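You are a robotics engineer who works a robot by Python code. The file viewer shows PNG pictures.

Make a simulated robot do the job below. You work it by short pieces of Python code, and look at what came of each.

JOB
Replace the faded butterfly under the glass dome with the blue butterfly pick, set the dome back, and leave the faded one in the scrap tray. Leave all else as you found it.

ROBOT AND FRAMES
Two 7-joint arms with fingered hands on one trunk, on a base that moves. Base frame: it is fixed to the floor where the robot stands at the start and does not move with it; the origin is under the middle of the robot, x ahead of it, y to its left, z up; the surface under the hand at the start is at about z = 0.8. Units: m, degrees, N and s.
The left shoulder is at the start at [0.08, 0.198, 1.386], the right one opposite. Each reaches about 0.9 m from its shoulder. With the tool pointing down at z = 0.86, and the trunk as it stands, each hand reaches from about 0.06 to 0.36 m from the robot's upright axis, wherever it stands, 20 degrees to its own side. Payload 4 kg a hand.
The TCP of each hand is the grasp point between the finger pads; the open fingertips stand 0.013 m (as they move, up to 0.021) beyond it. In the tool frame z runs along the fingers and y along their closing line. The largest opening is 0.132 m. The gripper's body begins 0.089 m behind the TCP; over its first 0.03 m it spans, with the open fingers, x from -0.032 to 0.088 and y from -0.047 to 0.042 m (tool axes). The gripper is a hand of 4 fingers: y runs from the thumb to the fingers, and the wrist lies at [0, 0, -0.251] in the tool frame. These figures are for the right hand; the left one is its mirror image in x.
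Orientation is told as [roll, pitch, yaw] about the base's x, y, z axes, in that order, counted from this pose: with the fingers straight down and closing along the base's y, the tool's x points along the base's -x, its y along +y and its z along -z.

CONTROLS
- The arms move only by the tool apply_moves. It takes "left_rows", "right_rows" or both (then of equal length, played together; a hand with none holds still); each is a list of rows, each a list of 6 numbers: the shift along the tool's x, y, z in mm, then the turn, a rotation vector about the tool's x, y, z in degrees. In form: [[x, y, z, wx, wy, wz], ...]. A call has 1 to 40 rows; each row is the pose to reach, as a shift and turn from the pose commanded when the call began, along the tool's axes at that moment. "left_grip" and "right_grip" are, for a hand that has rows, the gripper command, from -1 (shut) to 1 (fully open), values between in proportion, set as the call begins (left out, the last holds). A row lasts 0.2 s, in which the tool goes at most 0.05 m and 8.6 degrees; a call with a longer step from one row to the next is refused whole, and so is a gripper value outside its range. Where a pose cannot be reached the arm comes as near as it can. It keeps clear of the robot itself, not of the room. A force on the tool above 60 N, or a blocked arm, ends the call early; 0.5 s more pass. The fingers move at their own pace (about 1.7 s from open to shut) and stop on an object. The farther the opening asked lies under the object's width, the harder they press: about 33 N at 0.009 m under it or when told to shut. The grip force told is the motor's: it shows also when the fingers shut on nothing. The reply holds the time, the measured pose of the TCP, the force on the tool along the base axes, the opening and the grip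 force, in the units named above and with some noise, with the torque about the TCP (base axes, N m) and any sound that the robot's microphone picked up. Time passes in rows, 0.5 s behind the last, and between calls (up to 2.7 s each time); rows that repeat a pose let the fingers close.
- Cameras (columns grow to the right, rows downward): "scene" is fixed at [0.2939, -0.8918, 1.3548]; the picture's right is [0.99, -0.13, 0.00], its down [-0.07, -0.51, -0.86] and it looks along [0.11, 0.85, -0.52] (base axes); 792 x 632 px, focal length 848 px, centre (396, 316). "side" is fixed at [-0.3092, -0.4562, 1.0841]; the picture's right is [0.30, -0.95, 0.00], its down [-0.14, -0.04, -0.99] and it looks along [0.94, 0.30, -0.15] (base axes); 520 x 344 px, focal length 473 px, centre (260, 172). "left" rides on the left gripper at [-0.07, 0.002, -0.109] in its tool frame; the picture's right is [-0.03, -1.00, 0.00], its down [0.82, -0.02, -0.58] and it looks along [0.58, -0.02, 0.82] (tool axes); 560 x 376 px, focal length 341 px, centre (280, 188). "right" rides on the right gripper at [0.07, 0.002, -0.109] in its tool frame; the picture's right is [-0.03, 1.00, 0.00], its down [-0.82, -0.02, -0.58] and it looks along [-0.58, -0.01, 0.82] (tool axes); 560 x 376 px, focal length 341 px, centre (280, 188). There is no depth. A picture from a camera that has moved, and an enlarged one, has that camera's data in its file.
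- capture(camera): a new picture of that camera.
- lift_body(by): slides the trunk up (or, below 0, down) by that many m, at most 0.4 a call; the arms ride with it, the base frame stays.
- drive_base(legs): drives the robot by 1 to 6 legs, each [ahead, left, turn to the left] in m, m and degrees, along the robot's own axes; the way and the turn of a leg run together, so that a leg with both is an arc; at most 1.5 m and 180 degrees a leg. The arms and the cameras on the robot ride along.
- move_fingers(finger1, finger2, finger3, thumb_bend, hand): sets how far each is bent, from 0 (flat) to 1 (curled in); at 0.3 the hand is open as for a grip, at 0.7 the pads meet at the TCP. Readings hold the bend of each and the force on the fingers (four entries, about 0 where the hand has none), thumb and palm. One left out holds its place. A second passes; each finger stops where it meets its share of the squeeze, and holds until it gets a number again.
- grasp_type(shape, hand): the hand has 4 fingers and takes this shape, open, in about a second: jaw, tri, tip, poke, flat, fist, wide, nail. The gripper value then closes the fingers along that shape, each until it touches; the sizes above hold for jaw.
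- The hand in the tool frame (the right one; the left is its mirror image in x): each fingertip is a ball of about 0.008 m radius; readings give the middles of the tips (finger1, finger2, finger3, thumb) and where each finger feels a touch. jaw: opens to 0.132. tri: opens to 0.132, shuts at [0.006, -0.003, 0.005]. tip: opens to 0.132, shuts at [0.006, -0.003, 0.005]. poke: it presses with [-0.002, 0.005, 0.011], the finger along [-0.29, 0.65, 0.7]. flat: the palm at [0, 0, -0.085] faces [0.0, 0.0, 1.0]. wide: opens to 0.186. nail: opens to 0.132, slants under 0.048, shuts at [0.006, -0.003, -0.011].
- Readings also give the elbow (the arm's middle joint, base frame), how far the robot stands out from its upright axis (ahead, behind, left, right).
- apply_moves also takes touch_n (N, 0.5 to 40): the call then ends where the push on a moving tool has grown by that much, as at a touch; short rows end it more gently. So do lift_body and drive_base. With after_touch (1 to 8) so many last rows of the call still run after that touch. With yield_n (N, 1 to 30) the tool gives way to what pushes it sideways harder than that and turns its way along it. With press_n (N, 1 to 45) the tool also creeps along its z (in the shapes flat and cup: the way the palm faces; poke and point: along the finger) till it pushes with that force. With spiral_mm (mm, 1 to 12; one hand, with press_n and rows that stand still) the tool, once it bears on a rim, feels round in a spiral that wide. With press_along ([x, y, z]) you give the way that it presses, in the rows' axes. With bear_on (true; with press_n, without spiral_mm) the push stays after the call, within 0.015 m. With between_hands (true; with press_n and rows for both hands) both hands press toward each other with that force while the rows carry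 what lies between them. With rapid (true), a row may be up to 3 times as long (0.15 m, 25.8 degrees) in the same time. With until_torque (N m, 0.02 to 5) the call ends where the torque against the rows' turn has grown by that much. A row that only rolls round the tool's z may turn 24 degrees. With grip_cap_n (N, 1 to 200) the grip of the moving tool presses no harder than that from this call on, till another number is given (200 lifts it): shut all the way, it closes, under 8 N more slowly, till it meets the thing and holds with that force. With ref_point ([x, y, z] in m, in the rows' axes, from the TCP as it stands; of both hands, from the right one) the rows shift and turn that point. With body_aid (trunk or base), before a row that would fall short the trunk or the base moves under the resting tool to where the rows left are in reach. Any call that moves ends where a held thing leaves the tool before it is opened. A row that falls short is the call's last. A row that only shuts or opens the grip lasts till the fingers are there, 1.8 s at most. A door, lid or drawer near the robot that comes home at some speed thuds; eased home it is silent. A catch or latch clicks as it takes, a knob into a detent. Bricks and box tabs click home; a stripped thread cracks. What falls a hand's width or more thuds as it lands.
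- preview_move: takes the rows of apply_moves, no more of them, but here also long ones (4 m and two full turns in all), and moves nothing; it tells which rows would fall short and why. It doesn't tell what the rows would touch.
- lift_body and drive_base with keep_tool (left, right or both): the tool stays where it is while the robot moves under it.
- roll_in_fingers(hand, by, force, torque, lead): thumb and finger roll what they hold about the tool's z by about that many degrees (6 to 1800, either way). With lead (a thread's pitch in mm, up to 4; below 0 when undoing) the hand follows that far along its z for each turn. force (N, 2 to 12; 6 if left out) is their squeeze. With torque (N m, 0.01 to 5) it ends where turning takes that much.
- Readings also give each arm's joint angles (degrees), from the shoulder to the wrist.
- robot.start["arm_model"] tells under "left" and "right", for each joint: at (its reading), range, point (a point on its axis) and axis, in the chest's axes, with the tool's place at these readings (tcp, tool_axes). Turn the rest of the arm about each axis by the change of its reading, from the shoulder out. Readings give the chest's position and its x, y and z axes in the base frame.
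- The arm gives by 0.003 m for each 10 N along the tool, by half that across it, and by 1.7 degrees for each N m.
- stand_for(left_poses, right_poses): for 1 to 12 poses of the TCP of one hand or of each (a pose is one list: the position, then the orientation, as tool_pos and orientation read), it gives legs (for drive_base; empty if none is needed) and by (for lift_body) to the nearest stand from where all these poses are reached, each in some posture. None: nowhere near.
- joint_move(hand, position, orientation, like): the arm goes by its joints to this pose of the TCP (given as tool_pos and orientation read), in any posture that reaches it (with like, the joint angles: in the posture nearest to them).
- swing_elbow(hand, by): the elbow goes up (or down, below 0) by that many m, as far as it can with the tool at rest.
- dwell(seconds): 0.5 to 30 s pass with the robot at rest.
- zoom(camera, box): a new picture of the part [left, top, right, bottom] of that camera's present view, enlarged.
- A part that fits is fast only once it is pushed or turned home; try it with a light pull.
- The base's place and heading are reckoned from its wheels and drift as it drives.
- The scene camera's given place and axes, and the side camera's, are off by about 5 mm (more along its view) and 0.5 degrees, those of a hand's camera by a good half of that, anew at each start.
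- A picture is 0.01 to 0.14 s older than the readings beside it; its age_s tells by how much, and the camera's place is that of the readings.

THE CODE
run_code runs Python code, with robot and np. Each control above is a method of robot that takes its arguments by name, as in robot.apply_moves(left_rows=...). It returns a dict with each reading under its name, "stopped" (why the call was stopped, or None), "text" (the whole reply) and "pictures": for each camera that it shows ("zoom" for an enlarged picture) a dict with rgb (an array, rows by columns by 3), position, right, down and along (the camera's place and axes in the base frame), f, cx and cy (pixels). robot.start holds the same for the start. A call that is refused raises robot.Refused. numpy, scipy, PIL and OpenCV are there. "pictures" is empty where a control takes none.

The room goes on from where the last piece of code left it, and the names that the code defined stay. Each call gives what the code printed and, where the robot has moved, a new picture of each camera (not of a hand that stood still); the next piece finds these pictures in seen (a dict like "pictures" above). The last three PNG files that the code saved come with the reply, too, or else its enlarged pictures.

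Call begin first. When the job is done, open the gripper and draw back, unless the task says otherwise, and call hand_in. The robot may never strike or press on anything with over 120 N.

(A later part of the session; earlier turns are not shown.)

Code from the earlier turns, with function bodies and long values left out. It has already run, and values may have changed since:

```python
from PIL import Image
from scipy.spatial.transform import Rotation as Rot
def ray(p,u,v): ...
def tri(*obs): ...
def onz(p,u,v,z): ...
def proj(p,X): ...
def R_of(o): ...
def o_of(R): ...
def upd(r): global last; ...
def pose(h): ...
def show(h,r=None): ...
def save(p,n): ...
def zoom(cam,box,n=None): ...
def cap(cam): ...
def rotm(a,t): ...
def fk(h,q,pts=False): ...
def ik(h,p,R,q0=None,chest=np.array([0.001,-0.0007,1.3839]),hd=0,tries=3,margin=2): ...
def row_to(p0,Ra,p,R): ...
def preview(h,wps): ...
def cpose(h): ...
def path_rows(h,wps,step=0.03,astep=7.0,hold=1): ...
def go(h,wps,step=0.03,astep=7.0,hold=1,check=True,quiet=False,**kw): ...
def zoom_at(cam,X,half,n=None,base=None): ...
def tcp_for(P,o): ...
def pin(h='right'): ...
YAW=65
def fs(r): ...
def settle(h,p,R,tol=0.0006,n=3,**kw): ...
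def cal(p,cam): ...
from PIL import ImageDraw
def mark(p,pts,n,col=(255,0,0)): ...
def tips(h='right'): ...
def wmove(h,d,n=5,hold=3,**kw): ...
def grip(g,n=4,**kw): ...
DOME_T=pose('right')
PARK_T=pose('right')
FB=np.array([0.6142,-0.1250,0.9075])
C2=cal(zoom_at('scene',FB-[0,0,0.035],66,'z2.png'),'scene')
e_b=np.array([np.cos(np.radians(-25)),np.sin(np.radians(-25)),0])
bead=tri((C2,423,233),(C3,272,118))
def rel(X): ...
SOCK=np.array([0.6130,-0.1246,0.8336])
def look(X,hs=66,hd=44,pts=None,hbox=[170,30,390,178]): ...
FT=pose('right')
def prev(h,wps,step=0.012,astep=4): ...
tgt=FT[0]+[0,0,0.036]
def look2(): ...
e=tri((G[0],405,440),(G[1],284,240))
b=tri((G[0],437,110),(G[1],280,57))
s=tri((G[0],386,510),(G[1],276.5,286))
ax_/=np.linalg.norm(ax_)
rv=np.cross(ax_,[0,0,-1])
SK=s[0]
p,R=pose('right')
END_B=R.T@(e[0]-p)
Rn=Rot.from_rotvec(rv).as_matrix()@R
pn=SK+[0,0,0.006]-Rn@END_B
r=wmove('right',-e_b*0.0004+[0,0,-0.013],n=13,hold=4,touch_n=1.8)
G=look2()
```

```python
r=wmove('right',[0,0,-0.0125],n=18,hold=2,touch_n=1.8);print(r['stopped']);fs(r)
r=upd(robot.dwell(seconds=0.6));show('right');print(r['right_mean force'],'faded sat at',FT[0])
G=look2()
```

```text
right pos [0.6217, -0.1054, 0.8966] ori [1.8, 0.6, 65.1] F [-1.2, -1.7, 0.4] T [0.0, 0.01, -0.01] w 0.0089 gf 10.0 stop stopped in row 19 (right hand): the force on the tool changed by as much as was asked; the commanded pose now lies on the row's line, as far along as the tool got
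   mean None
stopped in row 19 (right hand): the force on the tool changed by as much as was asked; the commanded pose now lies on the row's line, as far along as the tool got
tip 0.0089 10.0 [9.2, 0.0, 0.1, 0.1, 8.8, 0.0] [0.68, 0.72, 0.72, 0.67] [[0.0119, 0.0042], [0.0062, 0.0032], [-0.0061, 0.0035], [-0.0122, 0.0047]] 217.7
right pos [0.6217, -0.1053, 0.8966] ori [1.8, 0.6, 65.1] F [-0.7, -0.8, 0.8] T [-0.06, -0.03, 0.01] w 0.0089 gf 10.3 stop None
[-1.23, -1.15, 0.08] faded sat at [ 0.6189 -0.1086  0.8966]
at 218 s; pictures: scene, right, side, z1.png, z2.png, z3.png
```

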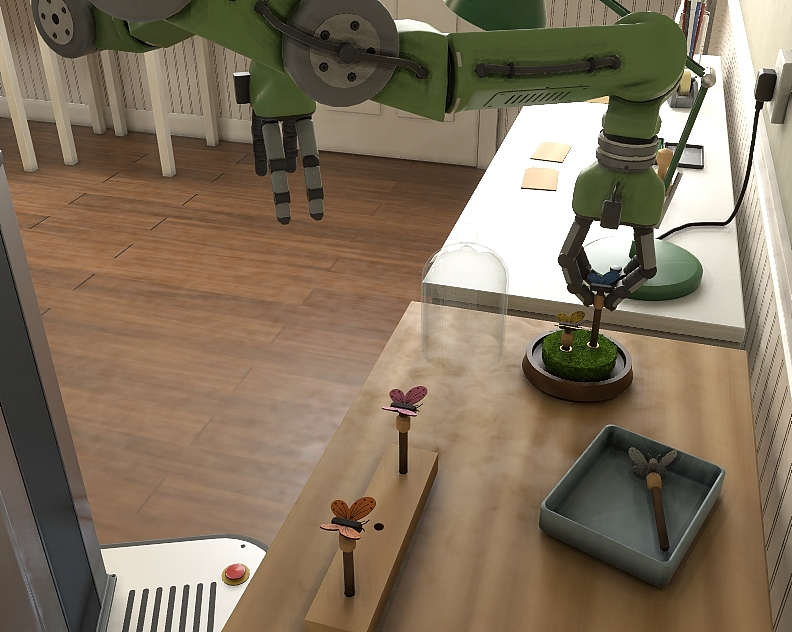

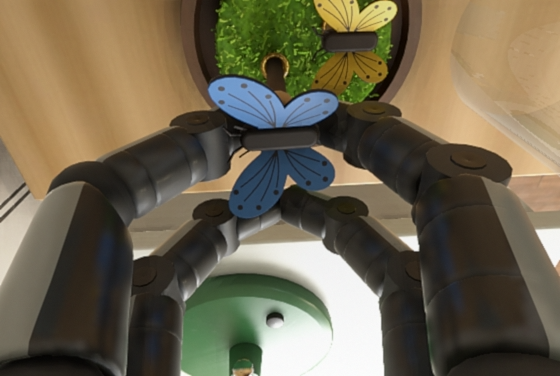

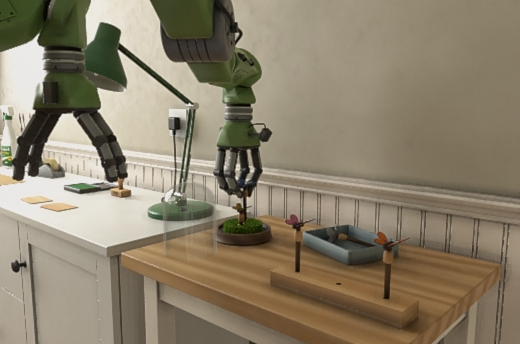

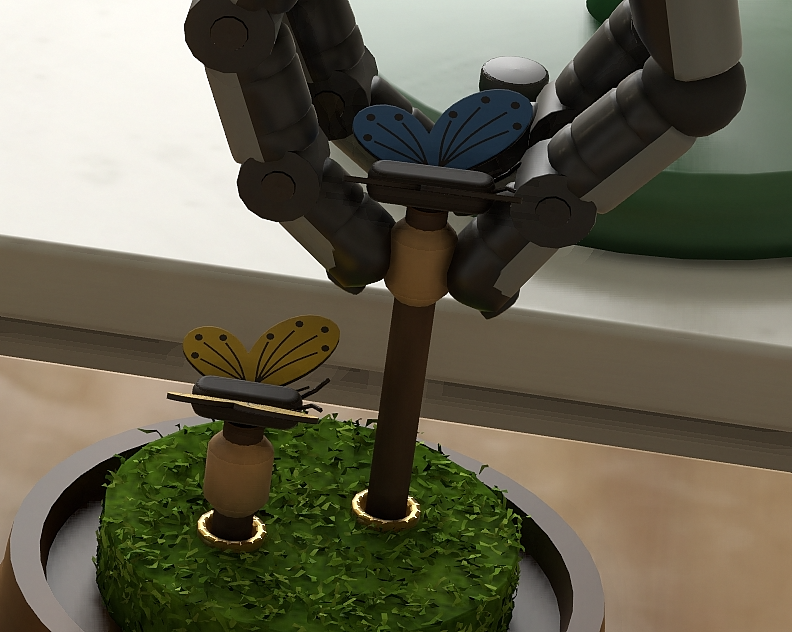

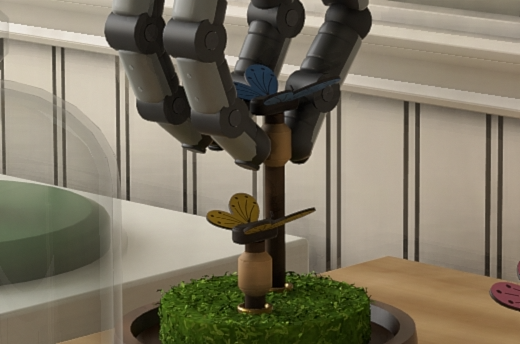

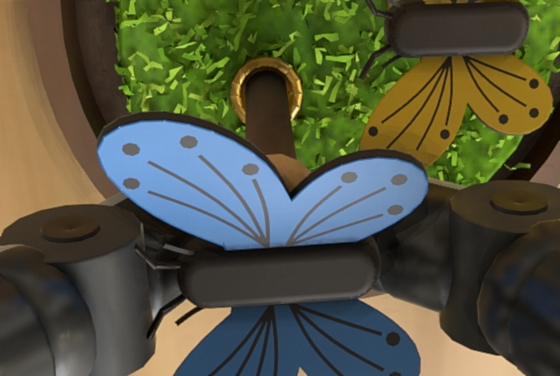

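```python
print(tri((G[0],422,259),(G[1],277,143)),bead)
r=wmove('right',[-0.0005,-0.0006,0],n=2,hold=4)
r=grip(-0.6,n=4);r=grip(-0.2,n=4)
G=look2()
```

```text
(array([ 0.6122, -0.1254,  0.8922]), array([0.0003, 0.0003])) (array([ 0.6122, -0.1252,  0.8914]), array([0.0001, 0.0001]))
right pos [0.6213, -0.1052, 0.8965] ori [1.7, 0.6, 65.2] F [1.4, -0.5, 2.4] T [-0.07, -0.01, 0.03] w 0.009 gf 9.4 stop None
   mean [0.15, -1.18, 1.19]
tip 0.026 0.0 [0.1, 0.0, 0.0, 0.0, 0.0, 0.1] [0.62, 0.62, 0.62, 0.62] [[0.0215, 0.0049], [0.0209, 0.0054], [-0.0212, 0.0051], [-0.0215, 0.0047]] 221.5
    pos [0.6209, -0.1057, 0.8947] meanF [0.23, -0.48, 0.63] None None
tip 0.0517 0.0 [0.1, 0.0, 0.0, 0.1, 0.1, 0.0] [0.54, 0.54, 0.54, 0.54] [[0.0335, 0.0049], [0.0334, 0.0053], [-0.0342, 0.0053], [-0.0345, 0.0048]] 222.9
    pos [0.6211, -0.1054, 0.8948] meanF [0.16, 0.05, -0.07] None None
at 223 s; pictures: scene, right, side, z1.png, z2.png, z3.png
```

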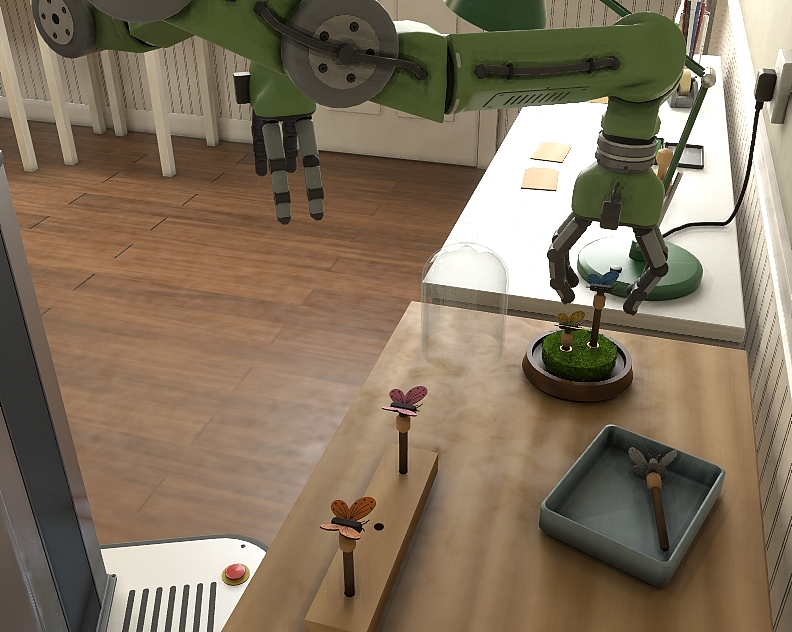

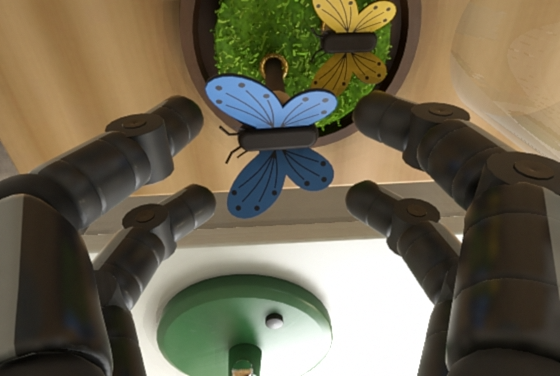

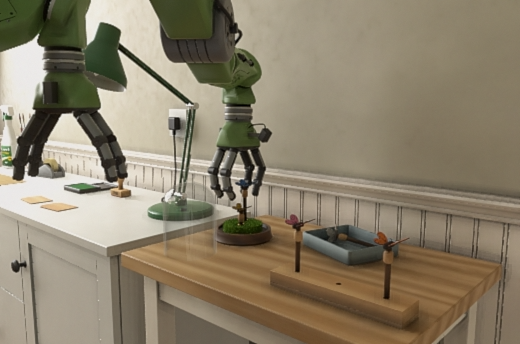

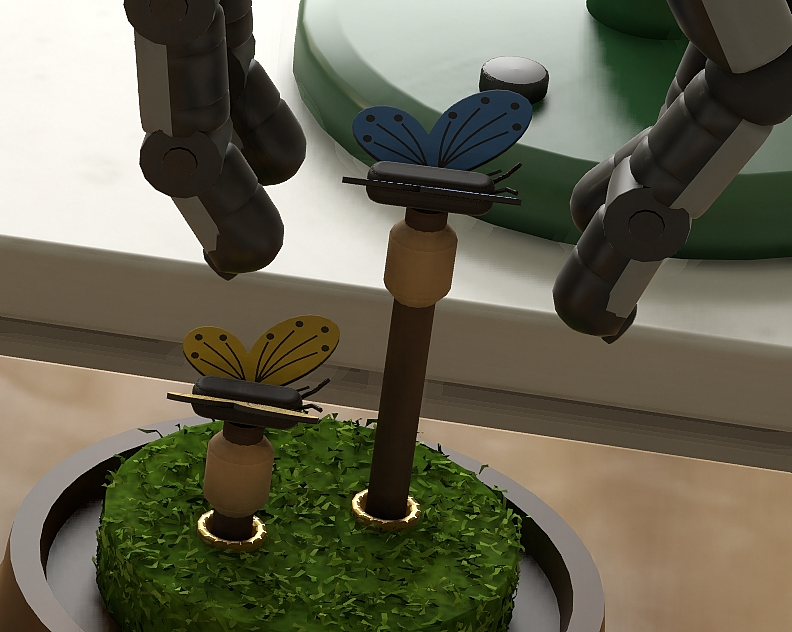

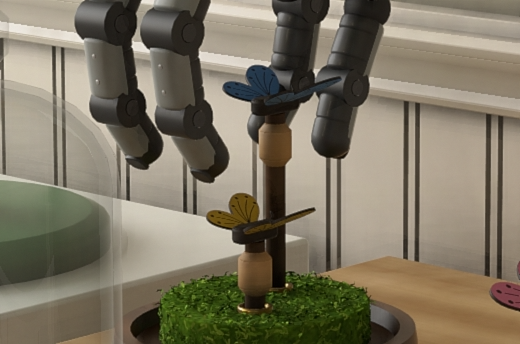

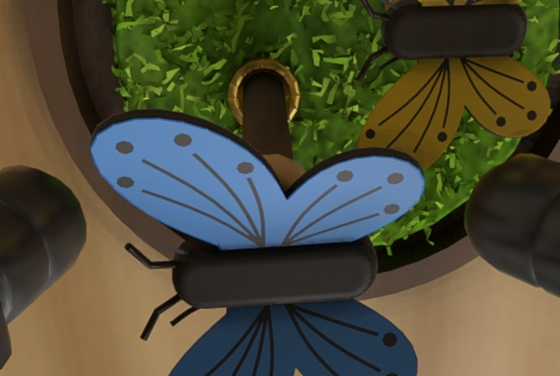

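```python
r=wmove('right',[0,0,0.06],n=12,hold=0,touch_n=2)
R=R_of([0,0,YAW])
r=go('right',[([0.62,-0.108,1.015],R),(PARK_T[0]+[0,0,0.06],R)],step=0.015,hold=2,right_grip=-0.3,grip_cap_n=20)
N2=cal(zoom_at('scene',FB-[0,0,0.035],66),'scene');N3=cal(zoom_at('side',FB-[0,0,0.035],44),'side')
Image.fromarray(np.hstack([C2['rgb'][:,280:600],N2['rgb'][:,280:600]])).save('z1.png')
r=go('right',[(PARK_T[0]+[0,0,0.0005],R)],step=0.007,hold=3,touch_n=3);fs(r)
PK=pin()+[0,0,0.0055]
a=cal(zoom_at('scene',PK,66),'scene');mark(a,tips()+[PK],'z2.png')
c=zoom('right',[150,40,410,215],'z3.png')
```

```text
right pos [0.6204, -0.1054, 0.9552] ori [1.7, 0.8, 65.2] F [-0.7, -0.1, 0.0] T [-0.02, 0.01, -0.03] w 0.0517 gf 0.1 stop None
   mean None
right pos [0.4828, -0.0497, 1.0121] ori [0.2, -0.2, 65.2] F [-0.6, -0.4, 0.5] T [0.0, 0.0, -0.04] w 0.0468 gf 0.0 stop None
   err mm [ 0.6 -2.2  0.3] deg 0.35 sound None
right pos [0.4814, -0.0454, 0.9526] ori [-0.3, -0.2, 64.6] F [-0.3, -0.4, -0.6] T [0.0, -0.01, 0.05] w 0.0468 gf 0.1 stop None
   err mm [-0.8  2.1  0.3] deg 0.54 sound None
tip 0.0468 0.1 [0.0, 0.1, 0.1, 0.0, 0.0, 0.0] [0.56, 0.56, 0.56, 0.55] [[0.0304, 0.0051], [0.0314, 0.0049], [-0.0311, 0.0049], [-0.0316, 0.0049]] 232.5
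at 233 s; pictures: scene, right, side, z1.png, z2.png, z3.png
```

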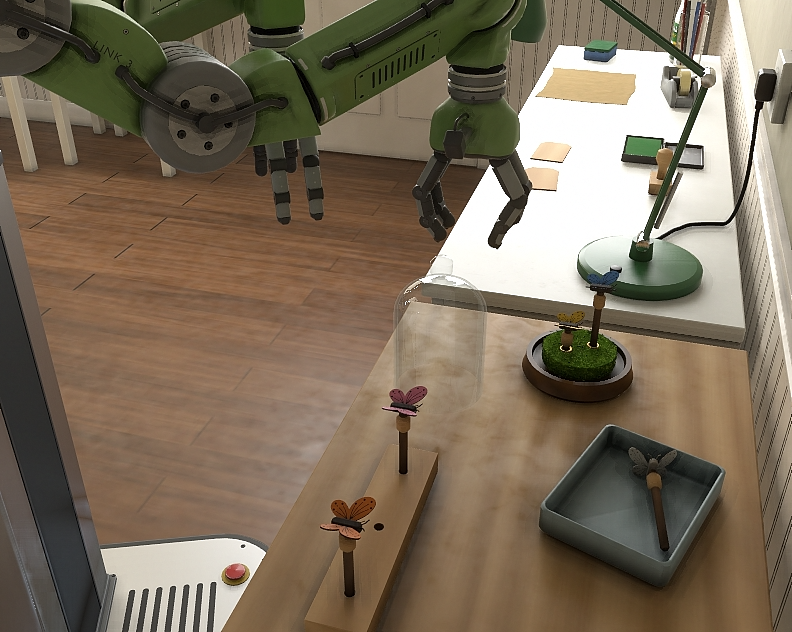

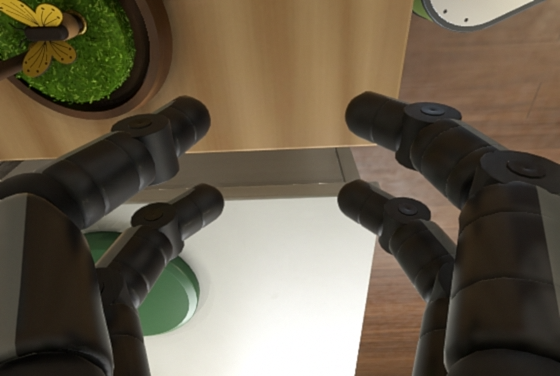

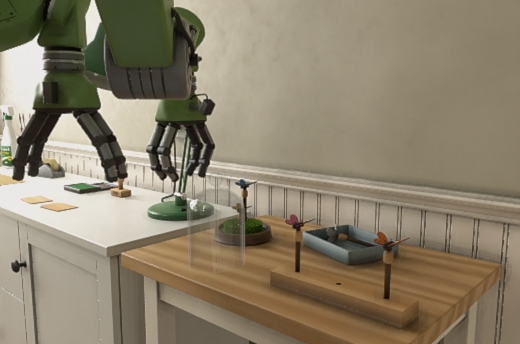

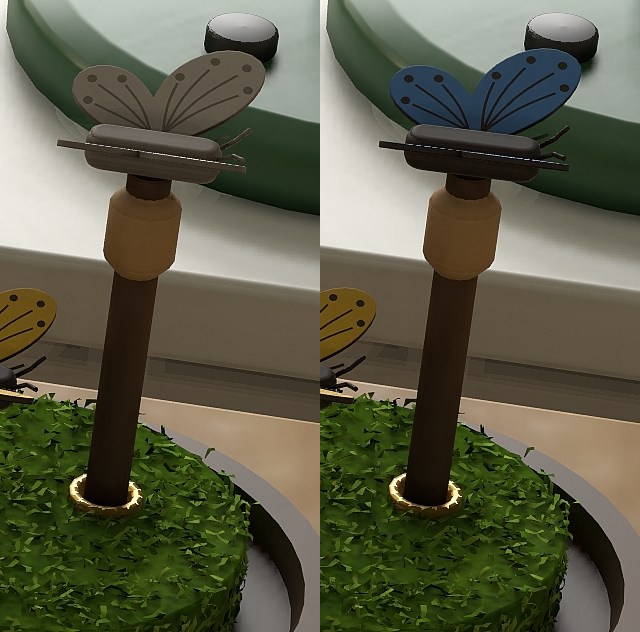

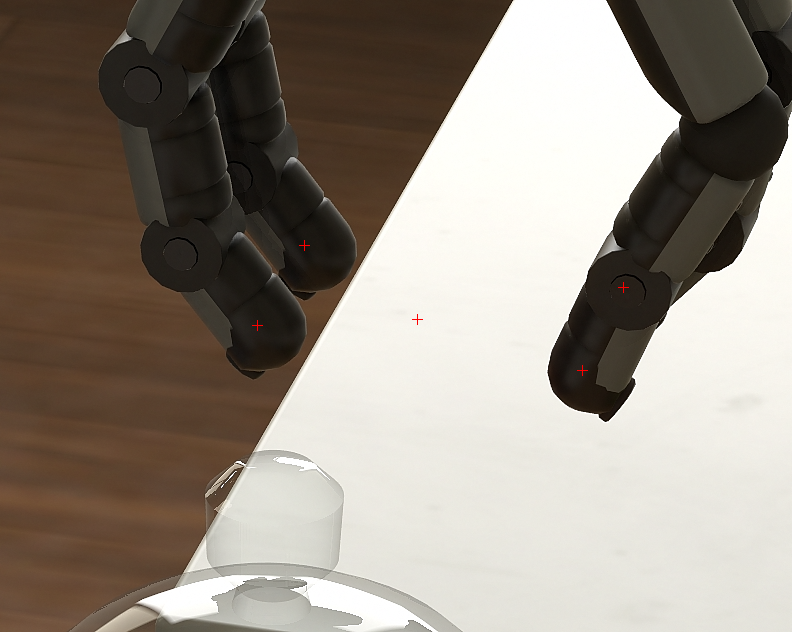

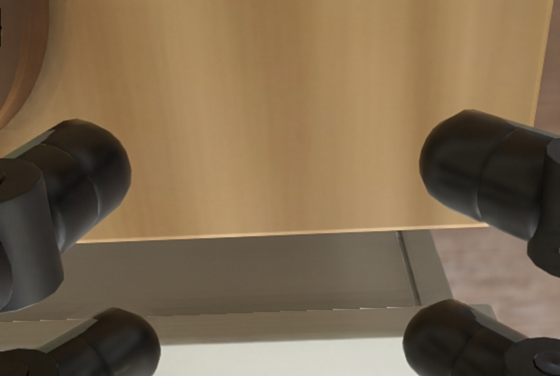

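```python
print(r['text'])
r=wmove('right',[0,0,0.065],n=8,hold=2,touch_n=3)
X=np.array([0.44,-0.125,0.885])
K1=cal(zoom_at('scene',X,135,'z1.png'),'scene');K2=cal(zoom_at('side',X,95,'z2.png'),'side')
r=upd(robot.dwell(seconds=3))
K1b=cal(zoom_at('scene',X,135),'scene')
d=np.abs(K1['rgb'].astype(int)-K1b['rgb'].astype(int)).sum(2);print('diff',d.mean(),(d>60).sum())
Image.fromarray(np.clip(d*2,0,255).astype(np.uint8)).save('z3.png')
```

```text
clock: 232.5
left_tool_pos: [0.2777, 0.0403, 0.9786]
left_orientation: [-0.3, 0.0, 10.1]
left_force: [-0.1, -0.9, 0.8]
left_mean force: [-0.09, 0.14, -0.04]
left_ft_torque: [0.03, 0.02, 0.03]
left_width: 0.1318
left_finger_force: 0.1
left_shape: jaw
left_bend: [0.3, 0.3, 0.3, 0.3]
left_finger forces: [0.1, 0.1, 0.0, 0.0, 0.0, 0.1]
left_fingertips: [[-0.0184, 0.0736, 0.0051], [0.0184, 0.0732, 0.0044], [0.0187, -0.0743, 0.005], [-0.0173, -0.0737, 0.0049]]
left_joint angles: [-38.4, -48.2, 64.4, 96.7, 120.0, 147.9, -101.6]
left_elbow: [0.0479, 0.2245, 1.1465]
right_tool_pos: [0.4814, -0.0454, 0.9526]
right_orientation: [-0.3, -0.2, 64.6]
right_force: [-0.3, -0.4, -0.6]
right_mean force: [0.36, -0.14, 0.09]
right_ft_torque: [0.0, -0.01, 0.05]
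right_width: 0.0468
right_finger_force: 0.1
right_shape: tip
right_bend: [0.56, 0.56, 0.56, 0.55]
right_finger forces: [0.0, 0.1, 0.1, 0.0, 0.0, 0.0]
right_fingertips: [[0.0181, 0.0304, 0.0051], [-0.0183, 0.0314, 0.0049], [-0.0182, -0.0311, 0.0049], [0.0188, -0.0316, 0.0049]]
right_joint angles: [-20.8, -3.0, 43.5, 69.5, 125.0, 141.3, -8.8]
right_elbow: [0.1977, -0.153, 1.1344]
right joints allow a turn about the tool's z of: [190.0, -180.0]
trunk travel left (down, up): [-0.817, 0.023]
robot x, y, heading: [0.0036, 0.0006, -0.1]
stands out: [0.553, 0.275, 0.359, 0.285]
chest position: [0.0013, -0.0001, 1.408]
chest axes: [[1.0, 0.0, -0.0013], [0.0, 1.0, -0.0002], [0.0013, 0.0002, 1.0]]
right pos [0.4819, -0.0464, 1.0183] ori [-0.3, -0.2, 64.6] F [-0.2, 0.4, 0.5] T [0.01, -0.01, -0.03] w 0.0468 gf 0.0 stop None
   mean [-0.13, 0.31, -0.34]
diff 2.5524069812044496 6
at 239 s; pictures: scene, right, side, z1.png, z2.png, z3.png
```

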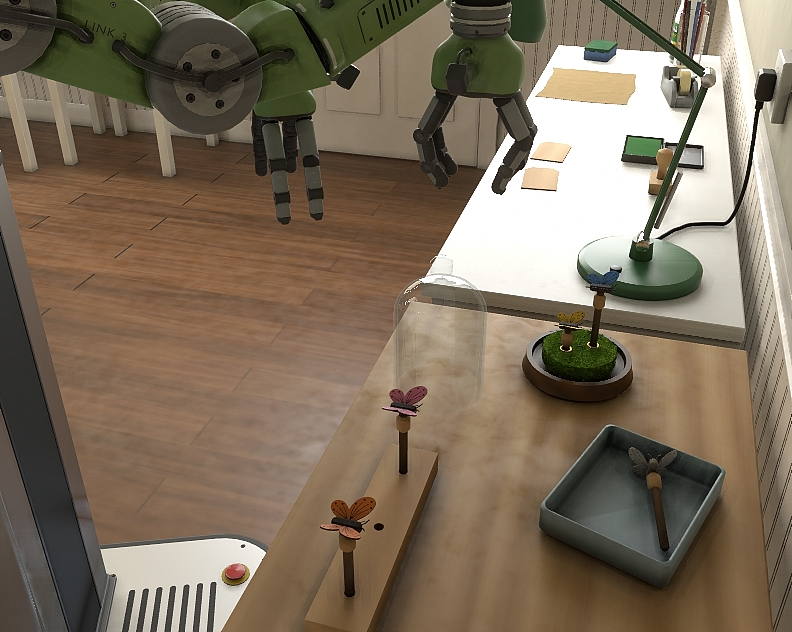

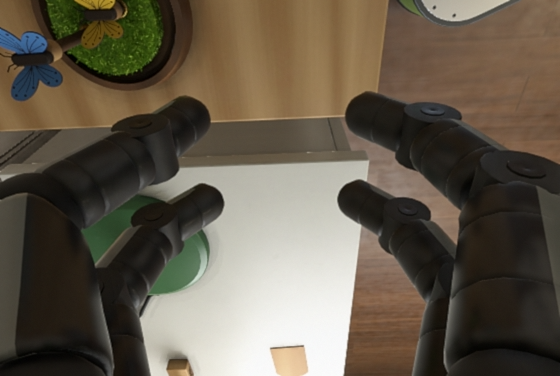

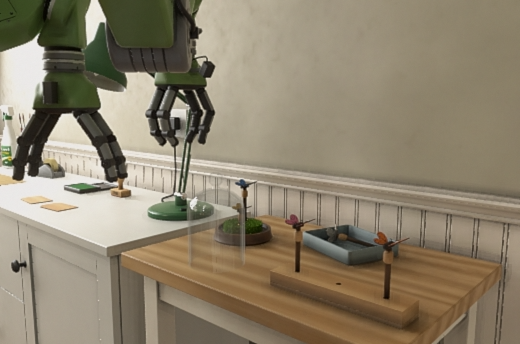

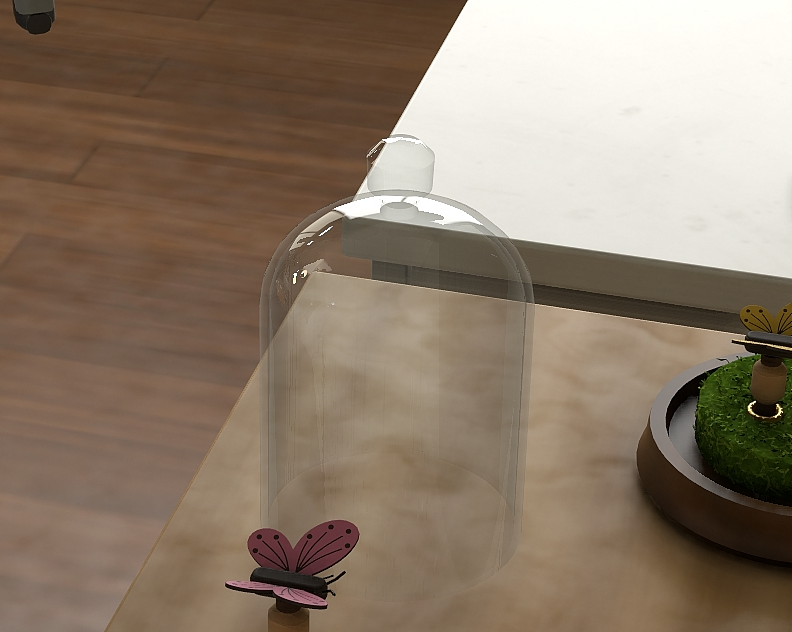

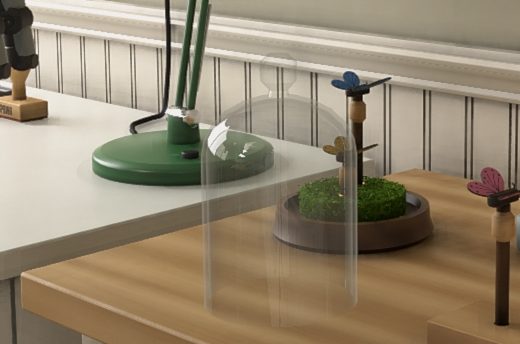

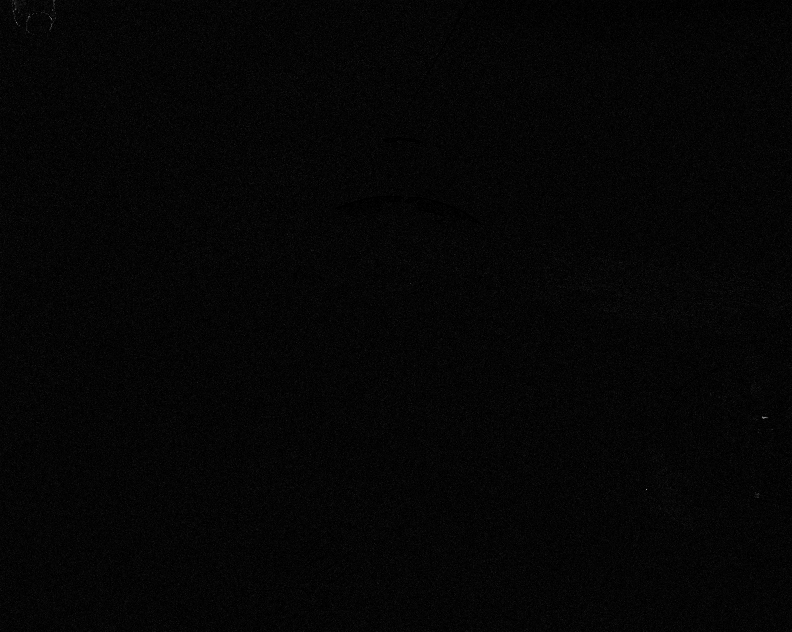

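```python
k=tri((K1,401,168),(K2,278.5,71));print(k,'moved by',k[0]-PK)
KN2=k[0].copy();KN2[2]=0.9525
r=go('right',[tcp_for(KN2+[0,0,0.06],[0,0,YAW]),tcp_for(KN2+[0,0,0.032],[0,0,YAW])],step=0.01,hold=3,touch_n=3);fs(r);print(pin()-KN2)
G=look(KN2+[0,0,0.012],hs=70,hd=48,pts=tips()+[KN2],hbox=[150,20,410,195])
```

```text
(array([ 0.4345, -0.1354,  0.9519]), array([0.0005, 0.0005])) moved by [-0.0392 -0.0737 -0.0011]
right pos [0.4415, -0.1197, 0.9893] ori [0.2, 0.3, 65.0] F [-0.1, -0.7, 0.9] T [0.01, -0.01, -0.01] w 0.0468 gf 0.1 stop None
   err mm [-0.6 -0.7 -0.2] deg 0.36 sound None
tip 0.0468 0.1 [0.0, 0.1, 0.0, 0.0, 0.0, 0.1] [0.56, 0.56, 0.56, 0.55] [[0.0304, 0.0051], [0.0314, 0.0049], [-0.0311, 0.0049], [-0.0316, 0.0049]] 244.0
[-0.0006 -0.0007  0.0319]
at 244 s; pictures: scene, right, side, z1.png, z2.png, z3.png
```

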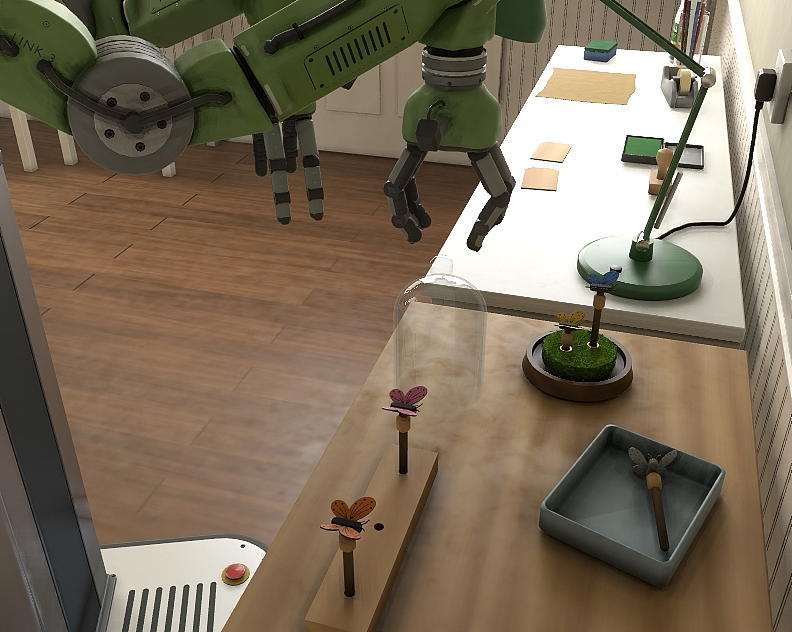

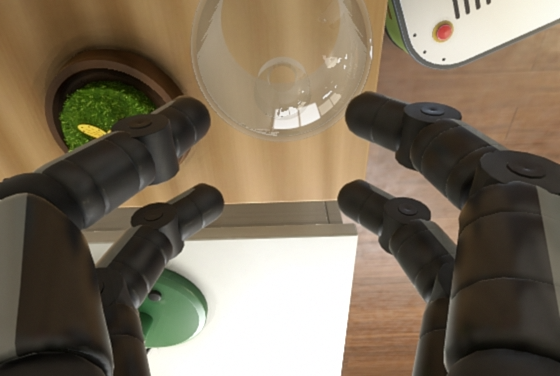

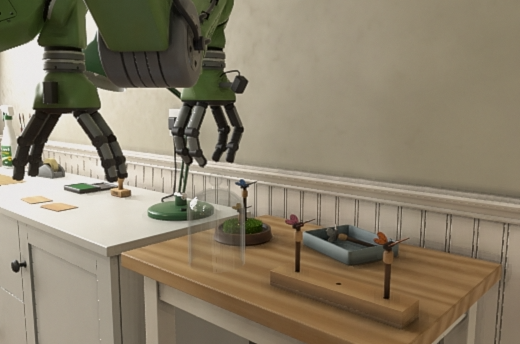

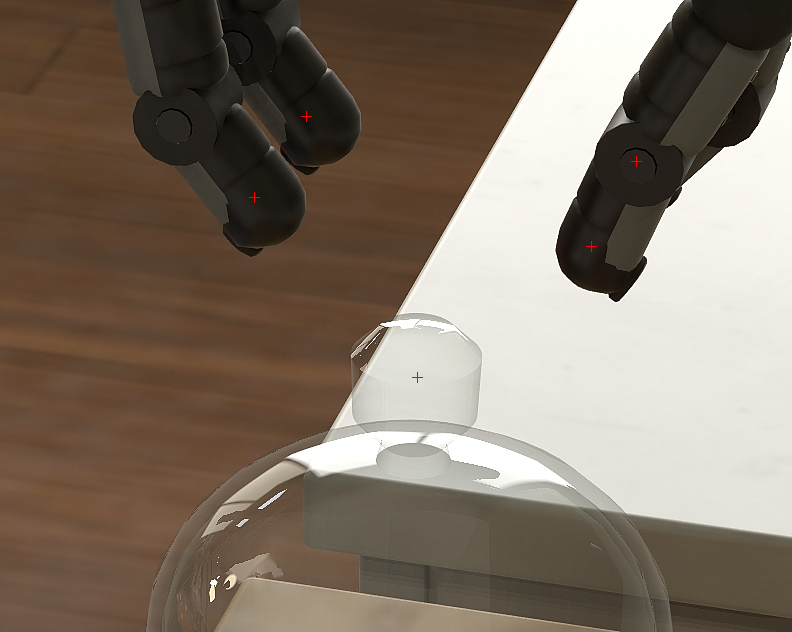

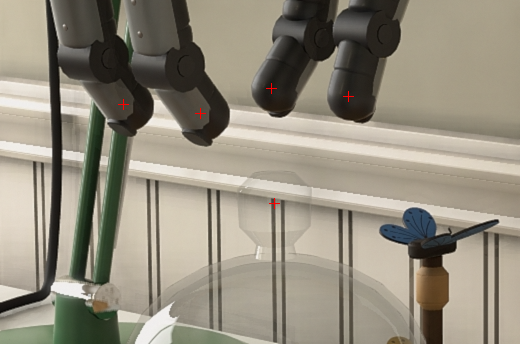

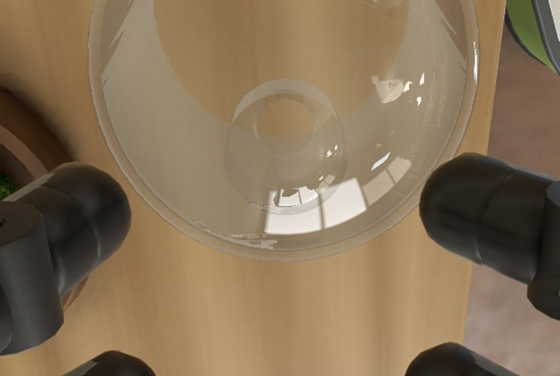

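```python
T=tcp_for(KN2-e_b*0.001+[0,0,-0.005],[0,0,YAW])
r=go('right',[T],step=0.005,hold=3,touch_n=3);print(pin()-KN2)
r=grip(-0.55)
G=look(KN2,hs=70,hd=48,pts=tips()+[KN2],hbox=[150,40,410,215])
```

```text
right pos [0.4417, -0.1183, 0.9509] ori [0.2, 0.3, 65.0] F [0.4, 0.6, 0.2] T [0.0, -0.01, 0.0] w 0.0468 gf 0.0 stop None
   err mm [ 0.5  0.3 -1.6] deg 0.36 sound None
[-0.0004  0.0007 -0.0065]
tip 0.0302 0.0 [0.0, 0.0, 0.0, 0.0, 0.0, 0.0] [0.61, 0.61, 0.61, 0.61] [[0.0229, 0.005], [0.0231, 0.005], [-0.0227, 0.0051], [-0.0232, 0.005]] 248.2
    pos [0.4417, -0.1183, 0.951] meanF [-0.16, -0.14, -0.01] None None
at 248 s; pictures: scene, right, side, z1.png, z2.png, z3.png
```

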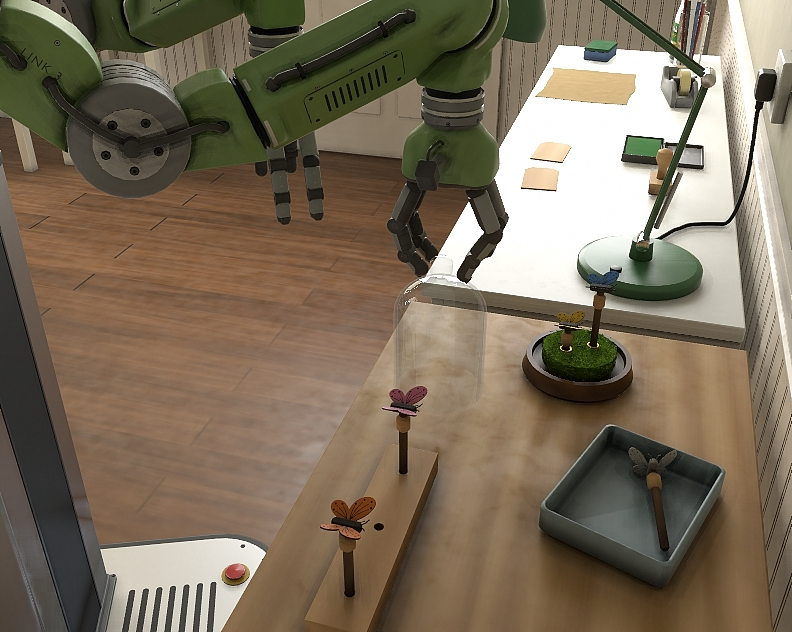

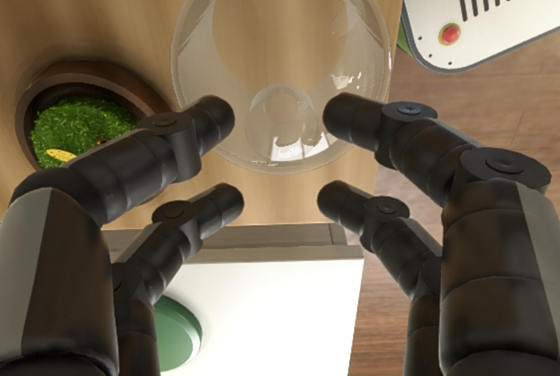

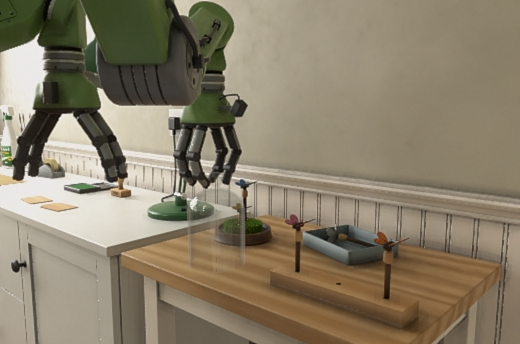

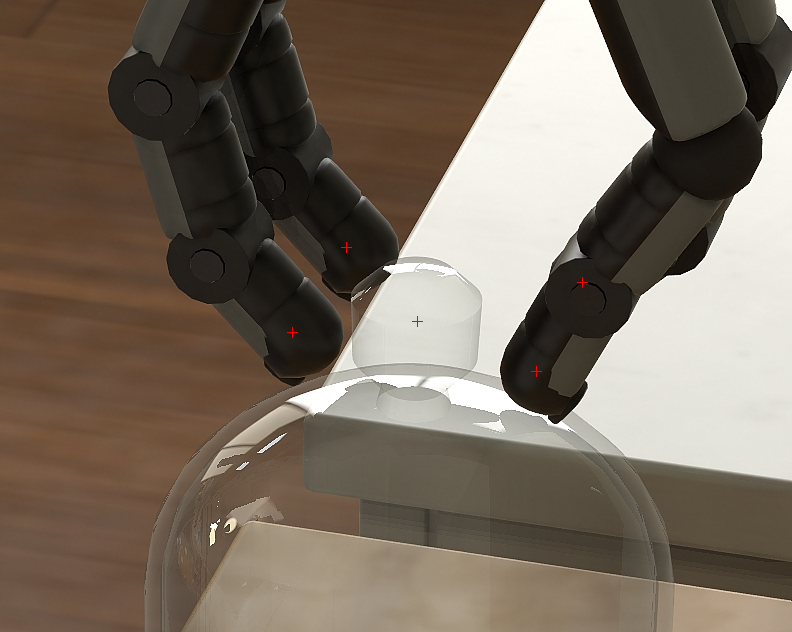

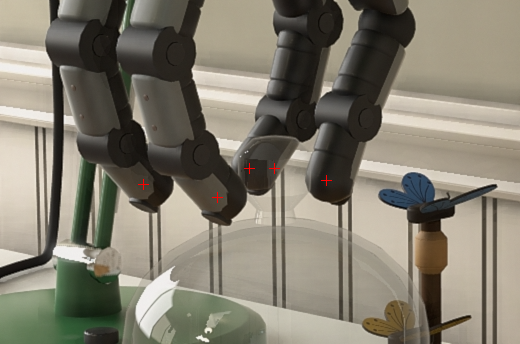

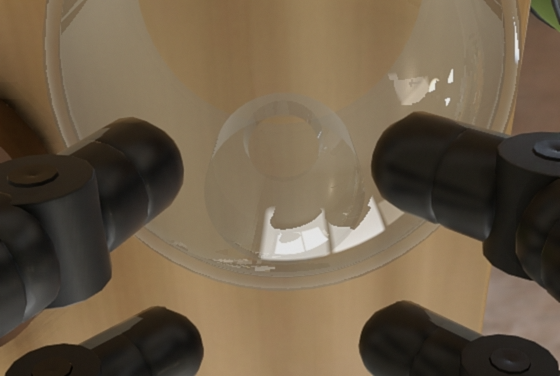

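```python
ok=True
for g in (-0.66,-0.74,-0.82,-1):
    r=grip(g);t=r['right_fingertips']
    if abs(t[0][1]+t[3][1])>0.006: ok=False;print('asym');break
G2=pose('right')
if ok:
    r=wmove('right',[0,0,0.02],n=8,hold=4);fs(r)
X=KN2-[0,0,0.05]
K1=cal(zoom_at('scene',X,135,'z1.png'),'scene');K2=cal(zoom_at('side',X,95,'z2.png'),'side')
```

```text
tip 0.0222 0.0 [0.1, 0.1, 0.0, 0.0, 0.0, 0.0] [0.63, 0.63, 0.63, 0.63] [[0.02, 0.0051], [0.0188, 0.0053], [-0.0191, 0.0047], [-0.0202, 0.0059]] 249.7
    pos [0.4418, -0.1184, 0.9509] meanF [-0.14, 0.28, -0.45] None None
tip 0.0172 2.1 [3.6, 0.0, 0.0, 0.0, 3.8, 0.1] [0.64, 0.71, 0.7, 0.64] [[0.0166, 0.0049], [0.0074, 0.0036], [-0.0105, 0.0026], [-0.0168, 0.0045]] 251.4
    pos [0.4418, -0.1183, 0.9512] meanF [-0.05, 0.08, 0.09] [[0.018, 0.0115, 0.0046], None, None, [0.0191, -0.011, 0.0053]] None
tip 0.0153 15.6 [15.5, 0.0, 0.0, 0.0, 16.0, 0.0] [0.65, 0.72, 0.72, 0.65] [[0.0166, 0.0049], [0.0049, 0.0014], [-0.0057, 0.0009], [-0.0157, 0.0055]] 252.9
    pos [0.4418, -0.1184, 0.9509] meanF [0.23, -0.17, 0.09] [[0.0176, 0.0124, 0.0047], None, None, [0.0187, -0.011, 0.0051]] None
tip 0.0154 19.9 [18.6, 0.0, 0.0, 0.1, 19.0, 0.0] [0.65, 0.73, 0.72, 0.65] [[0.016, 0.0052], [0.0042, 0.001], [-0.0057, 0.0009], [-0.0157, 0.0055]] 253.9
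    pos [0.4418, -0.1184, 0.9508] meanF [-0.04, -0.1, 0.06] [[0.0179, 0.0113, 0.0048], None, None, [0.0187, -0.0108, 0.0049]] None
right pos [0.4425, -0.1175, 0.9716] ori [0.1, 0.1, 65.0] F [-0.5, 0.2, -3.1] T [0.01, -0.02, 0.01] w 0.0154 gf 19.8 stop None
   mean [-0.2, -0.14, -2.62]
tip 0.0154 19.8 [18.5, 0.1, 0.0, 0.1, 18.5, 0.0] [0.65, 0.73, 0.72, 0.65] [[0.016, 0.0052], [0.0042, 0.001], [-0.0057, 0.0009], [-0.0157, 0.0055]] 256.4
at 256 s; pictures: scene, right, side, z1.png, z2.png
```

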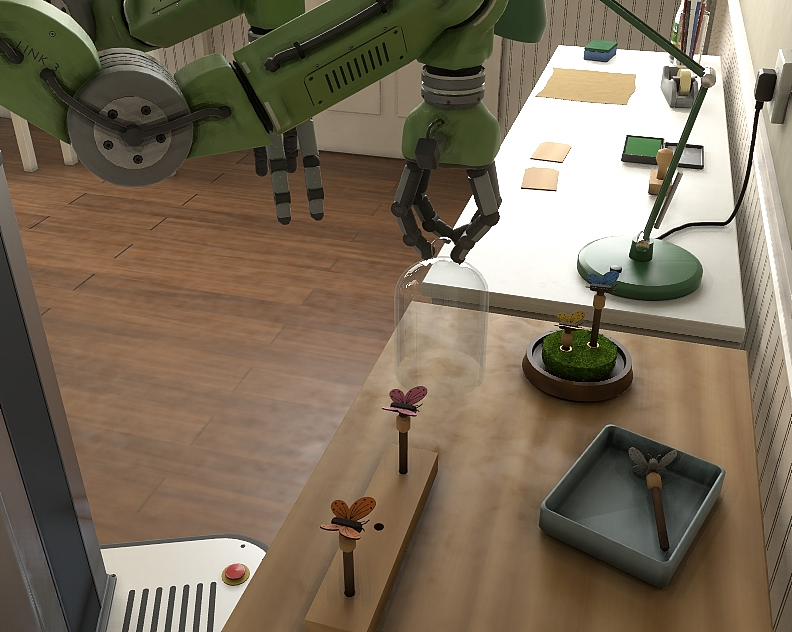

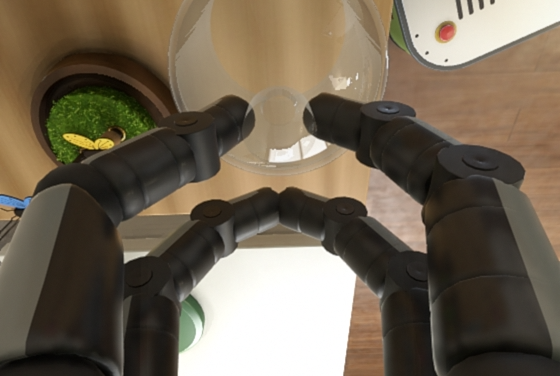

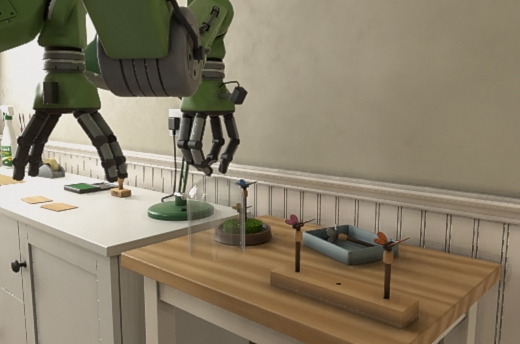

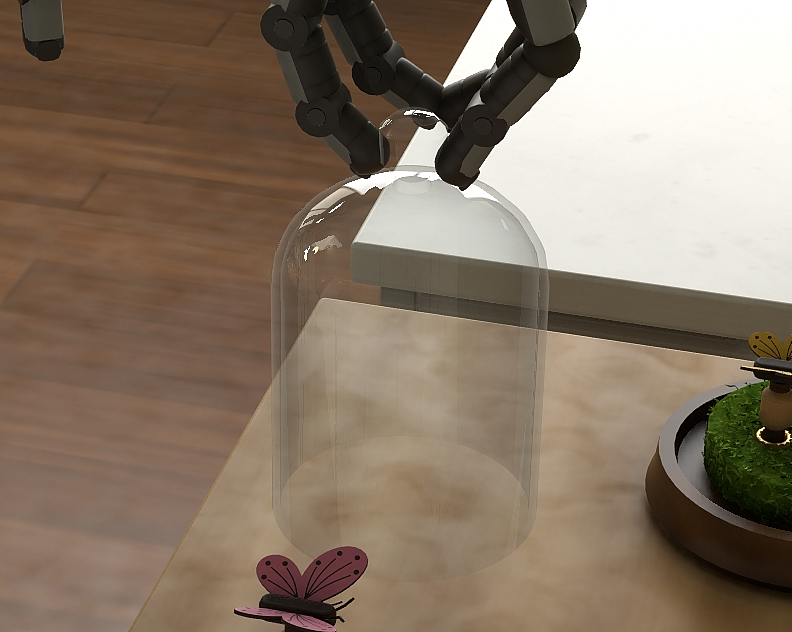

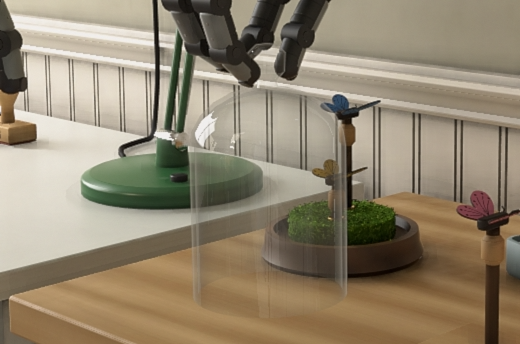

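```python
R=G2[1];p=pose('right')[0]
tg=DOME_T[0]+[-0.0008,0.0003,0.130]
r=go('right',[(np.r_[p[:2],1.03],R),([0.48,-0.115,1.075],R),([0.53,-0.112,1.097],R),(tg,R)],step=0.008,hold=4,touch_n=3);fs(r);print(r.get('right_mean force'))
def circ(c,rad,n=36): return [np.array([c[0]+rad*np.cos(t),c[1]+rad*np.sin(t),c[2]]) for t in np.linspace(0,2*np.pi,n,endpoint=False)]
def dots(p,groups,n):
    im=Image.fromarray(p['rgb']).copy();d=ImageDraw.Draw(im)
    for pts,col in groups:
        for X in pts:
            u,v=proj(p,X);d.ellipse([u-1,v-1,u+1,v+1],fill=col)
    im.save(n)
BC=np.array([0.5968,-0.1255,0.8235])
def dlook(zc,hs=100,hd=70):
    pb=pin()-[0,0,0.146]
    gr=[(circ(BC,0.0585),(255,0,0)),(circ(pb,0.049),(0,80,255))]
    a=cal(zoom_at('scene',[BC[0],BC[1],zc],hs),'scene');dots(a,gr,'z1.png')
    b=cal(zoom_at('side',[BC[0],BC[1],zc],hd),'side');dots(b,gr,'z2.png')
    print('pin-BC',(pin()-BC)*1000);return a,b
L=dlook(0.885,125,85)
```

```text
right pos [0.6037, -0.1106, 1.0972] ori [-0.3, -0.1, 65.2] F [0.0, -0.5, -2.8] T [0.03, -0.03, -0.01] w 0.0154 gf 19.4 stop None
   err mm [-1.4 -1.1  0.3] deg 0.36 sound None
tip 0.0154 19.4 [18.5, 0.0, 0.0, 0.0, 18.5, 0.1] [0.65, 0.73, 0.72, 0.65] [[0.016, 0.0052], [0.0042, 0.001], [-0.0057, 0.0009], [-0.0157, 0.0055]] 267.2
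[0.22, -0.21, -2.48]
pin-BC [ -0.6227  -1.443  268.6687]
at 267 s; pictures: scene, right, side, z1.png, z2.png
```

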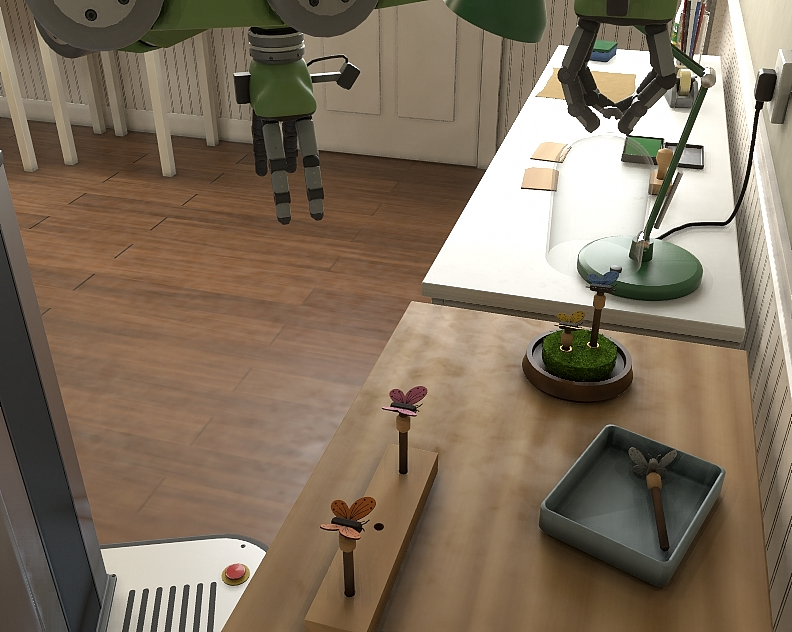

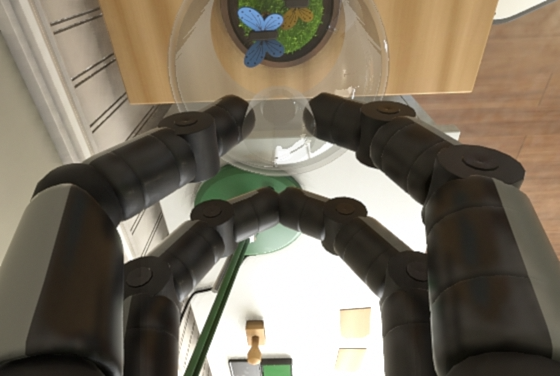

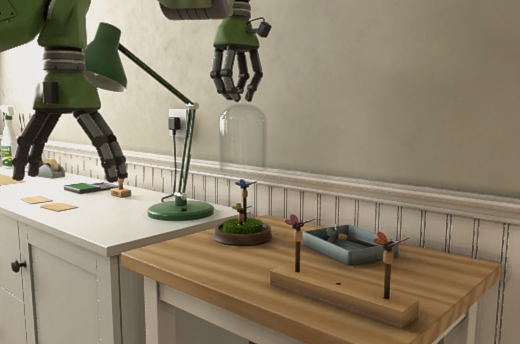

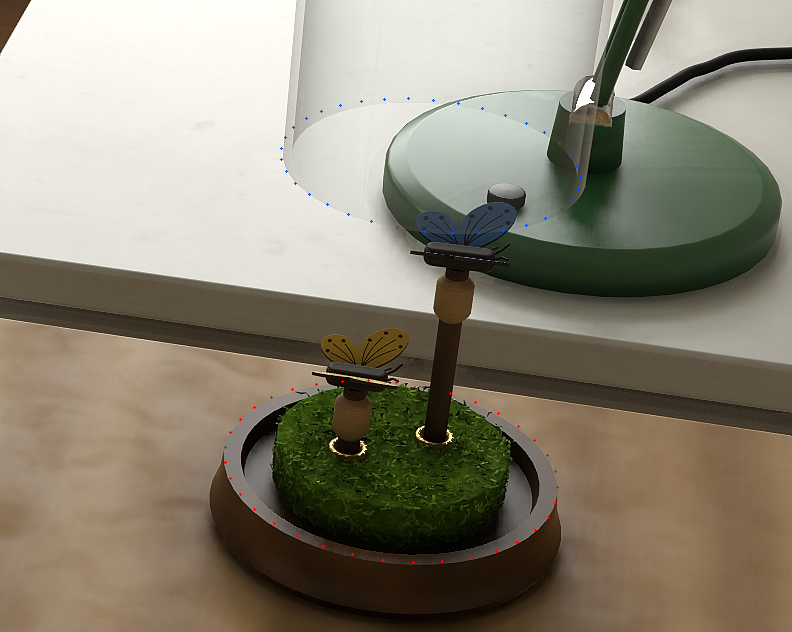

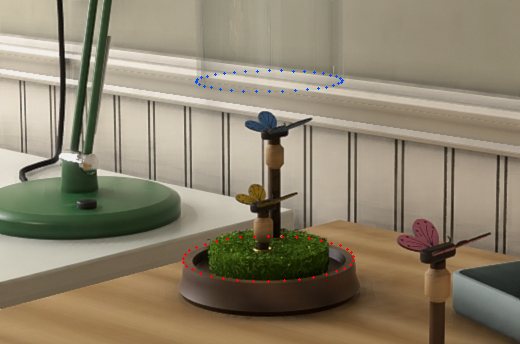

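```python
r=wmove('right',[-0.0002,0.0012,-0.05],n=17,hold=3,touch_n=2);print(r['stopped'])
if r['stopped'] is None:
    r=wmove('right',[0,0,-0.054],n=18,hold=3,touch_n=2);print(r['stopped'])
BC=np.array([0.5963,-0.1255,0.8225])
L=dlook(0.862,95,66)
```

```text
right pos [0.6042, -0.108, 1.0486] ori [-0.3, -0.1, 65.2] F [0.3, 0.2, -1.7] T [0.04, -0.02, -0.01] w 0.0154 gf 19.9 stop None
   mean [0.06, -0.04, -2.37]
None
right pos [0.6031, -0.1084, 0.9941] ori [-0.4, -0.1, 65.2] F [-0.2, 1.1, -2.8] T [0.07, -0.03, 0.0] w 0.0154 gf 19.9 stop None
   mean [0.39, 0.38, -2.23]
None
pin-BC [ -0.7148   0.7533 166.5687]
at 276 s; pictures: scene, right, side, z1.png, z2.png
```

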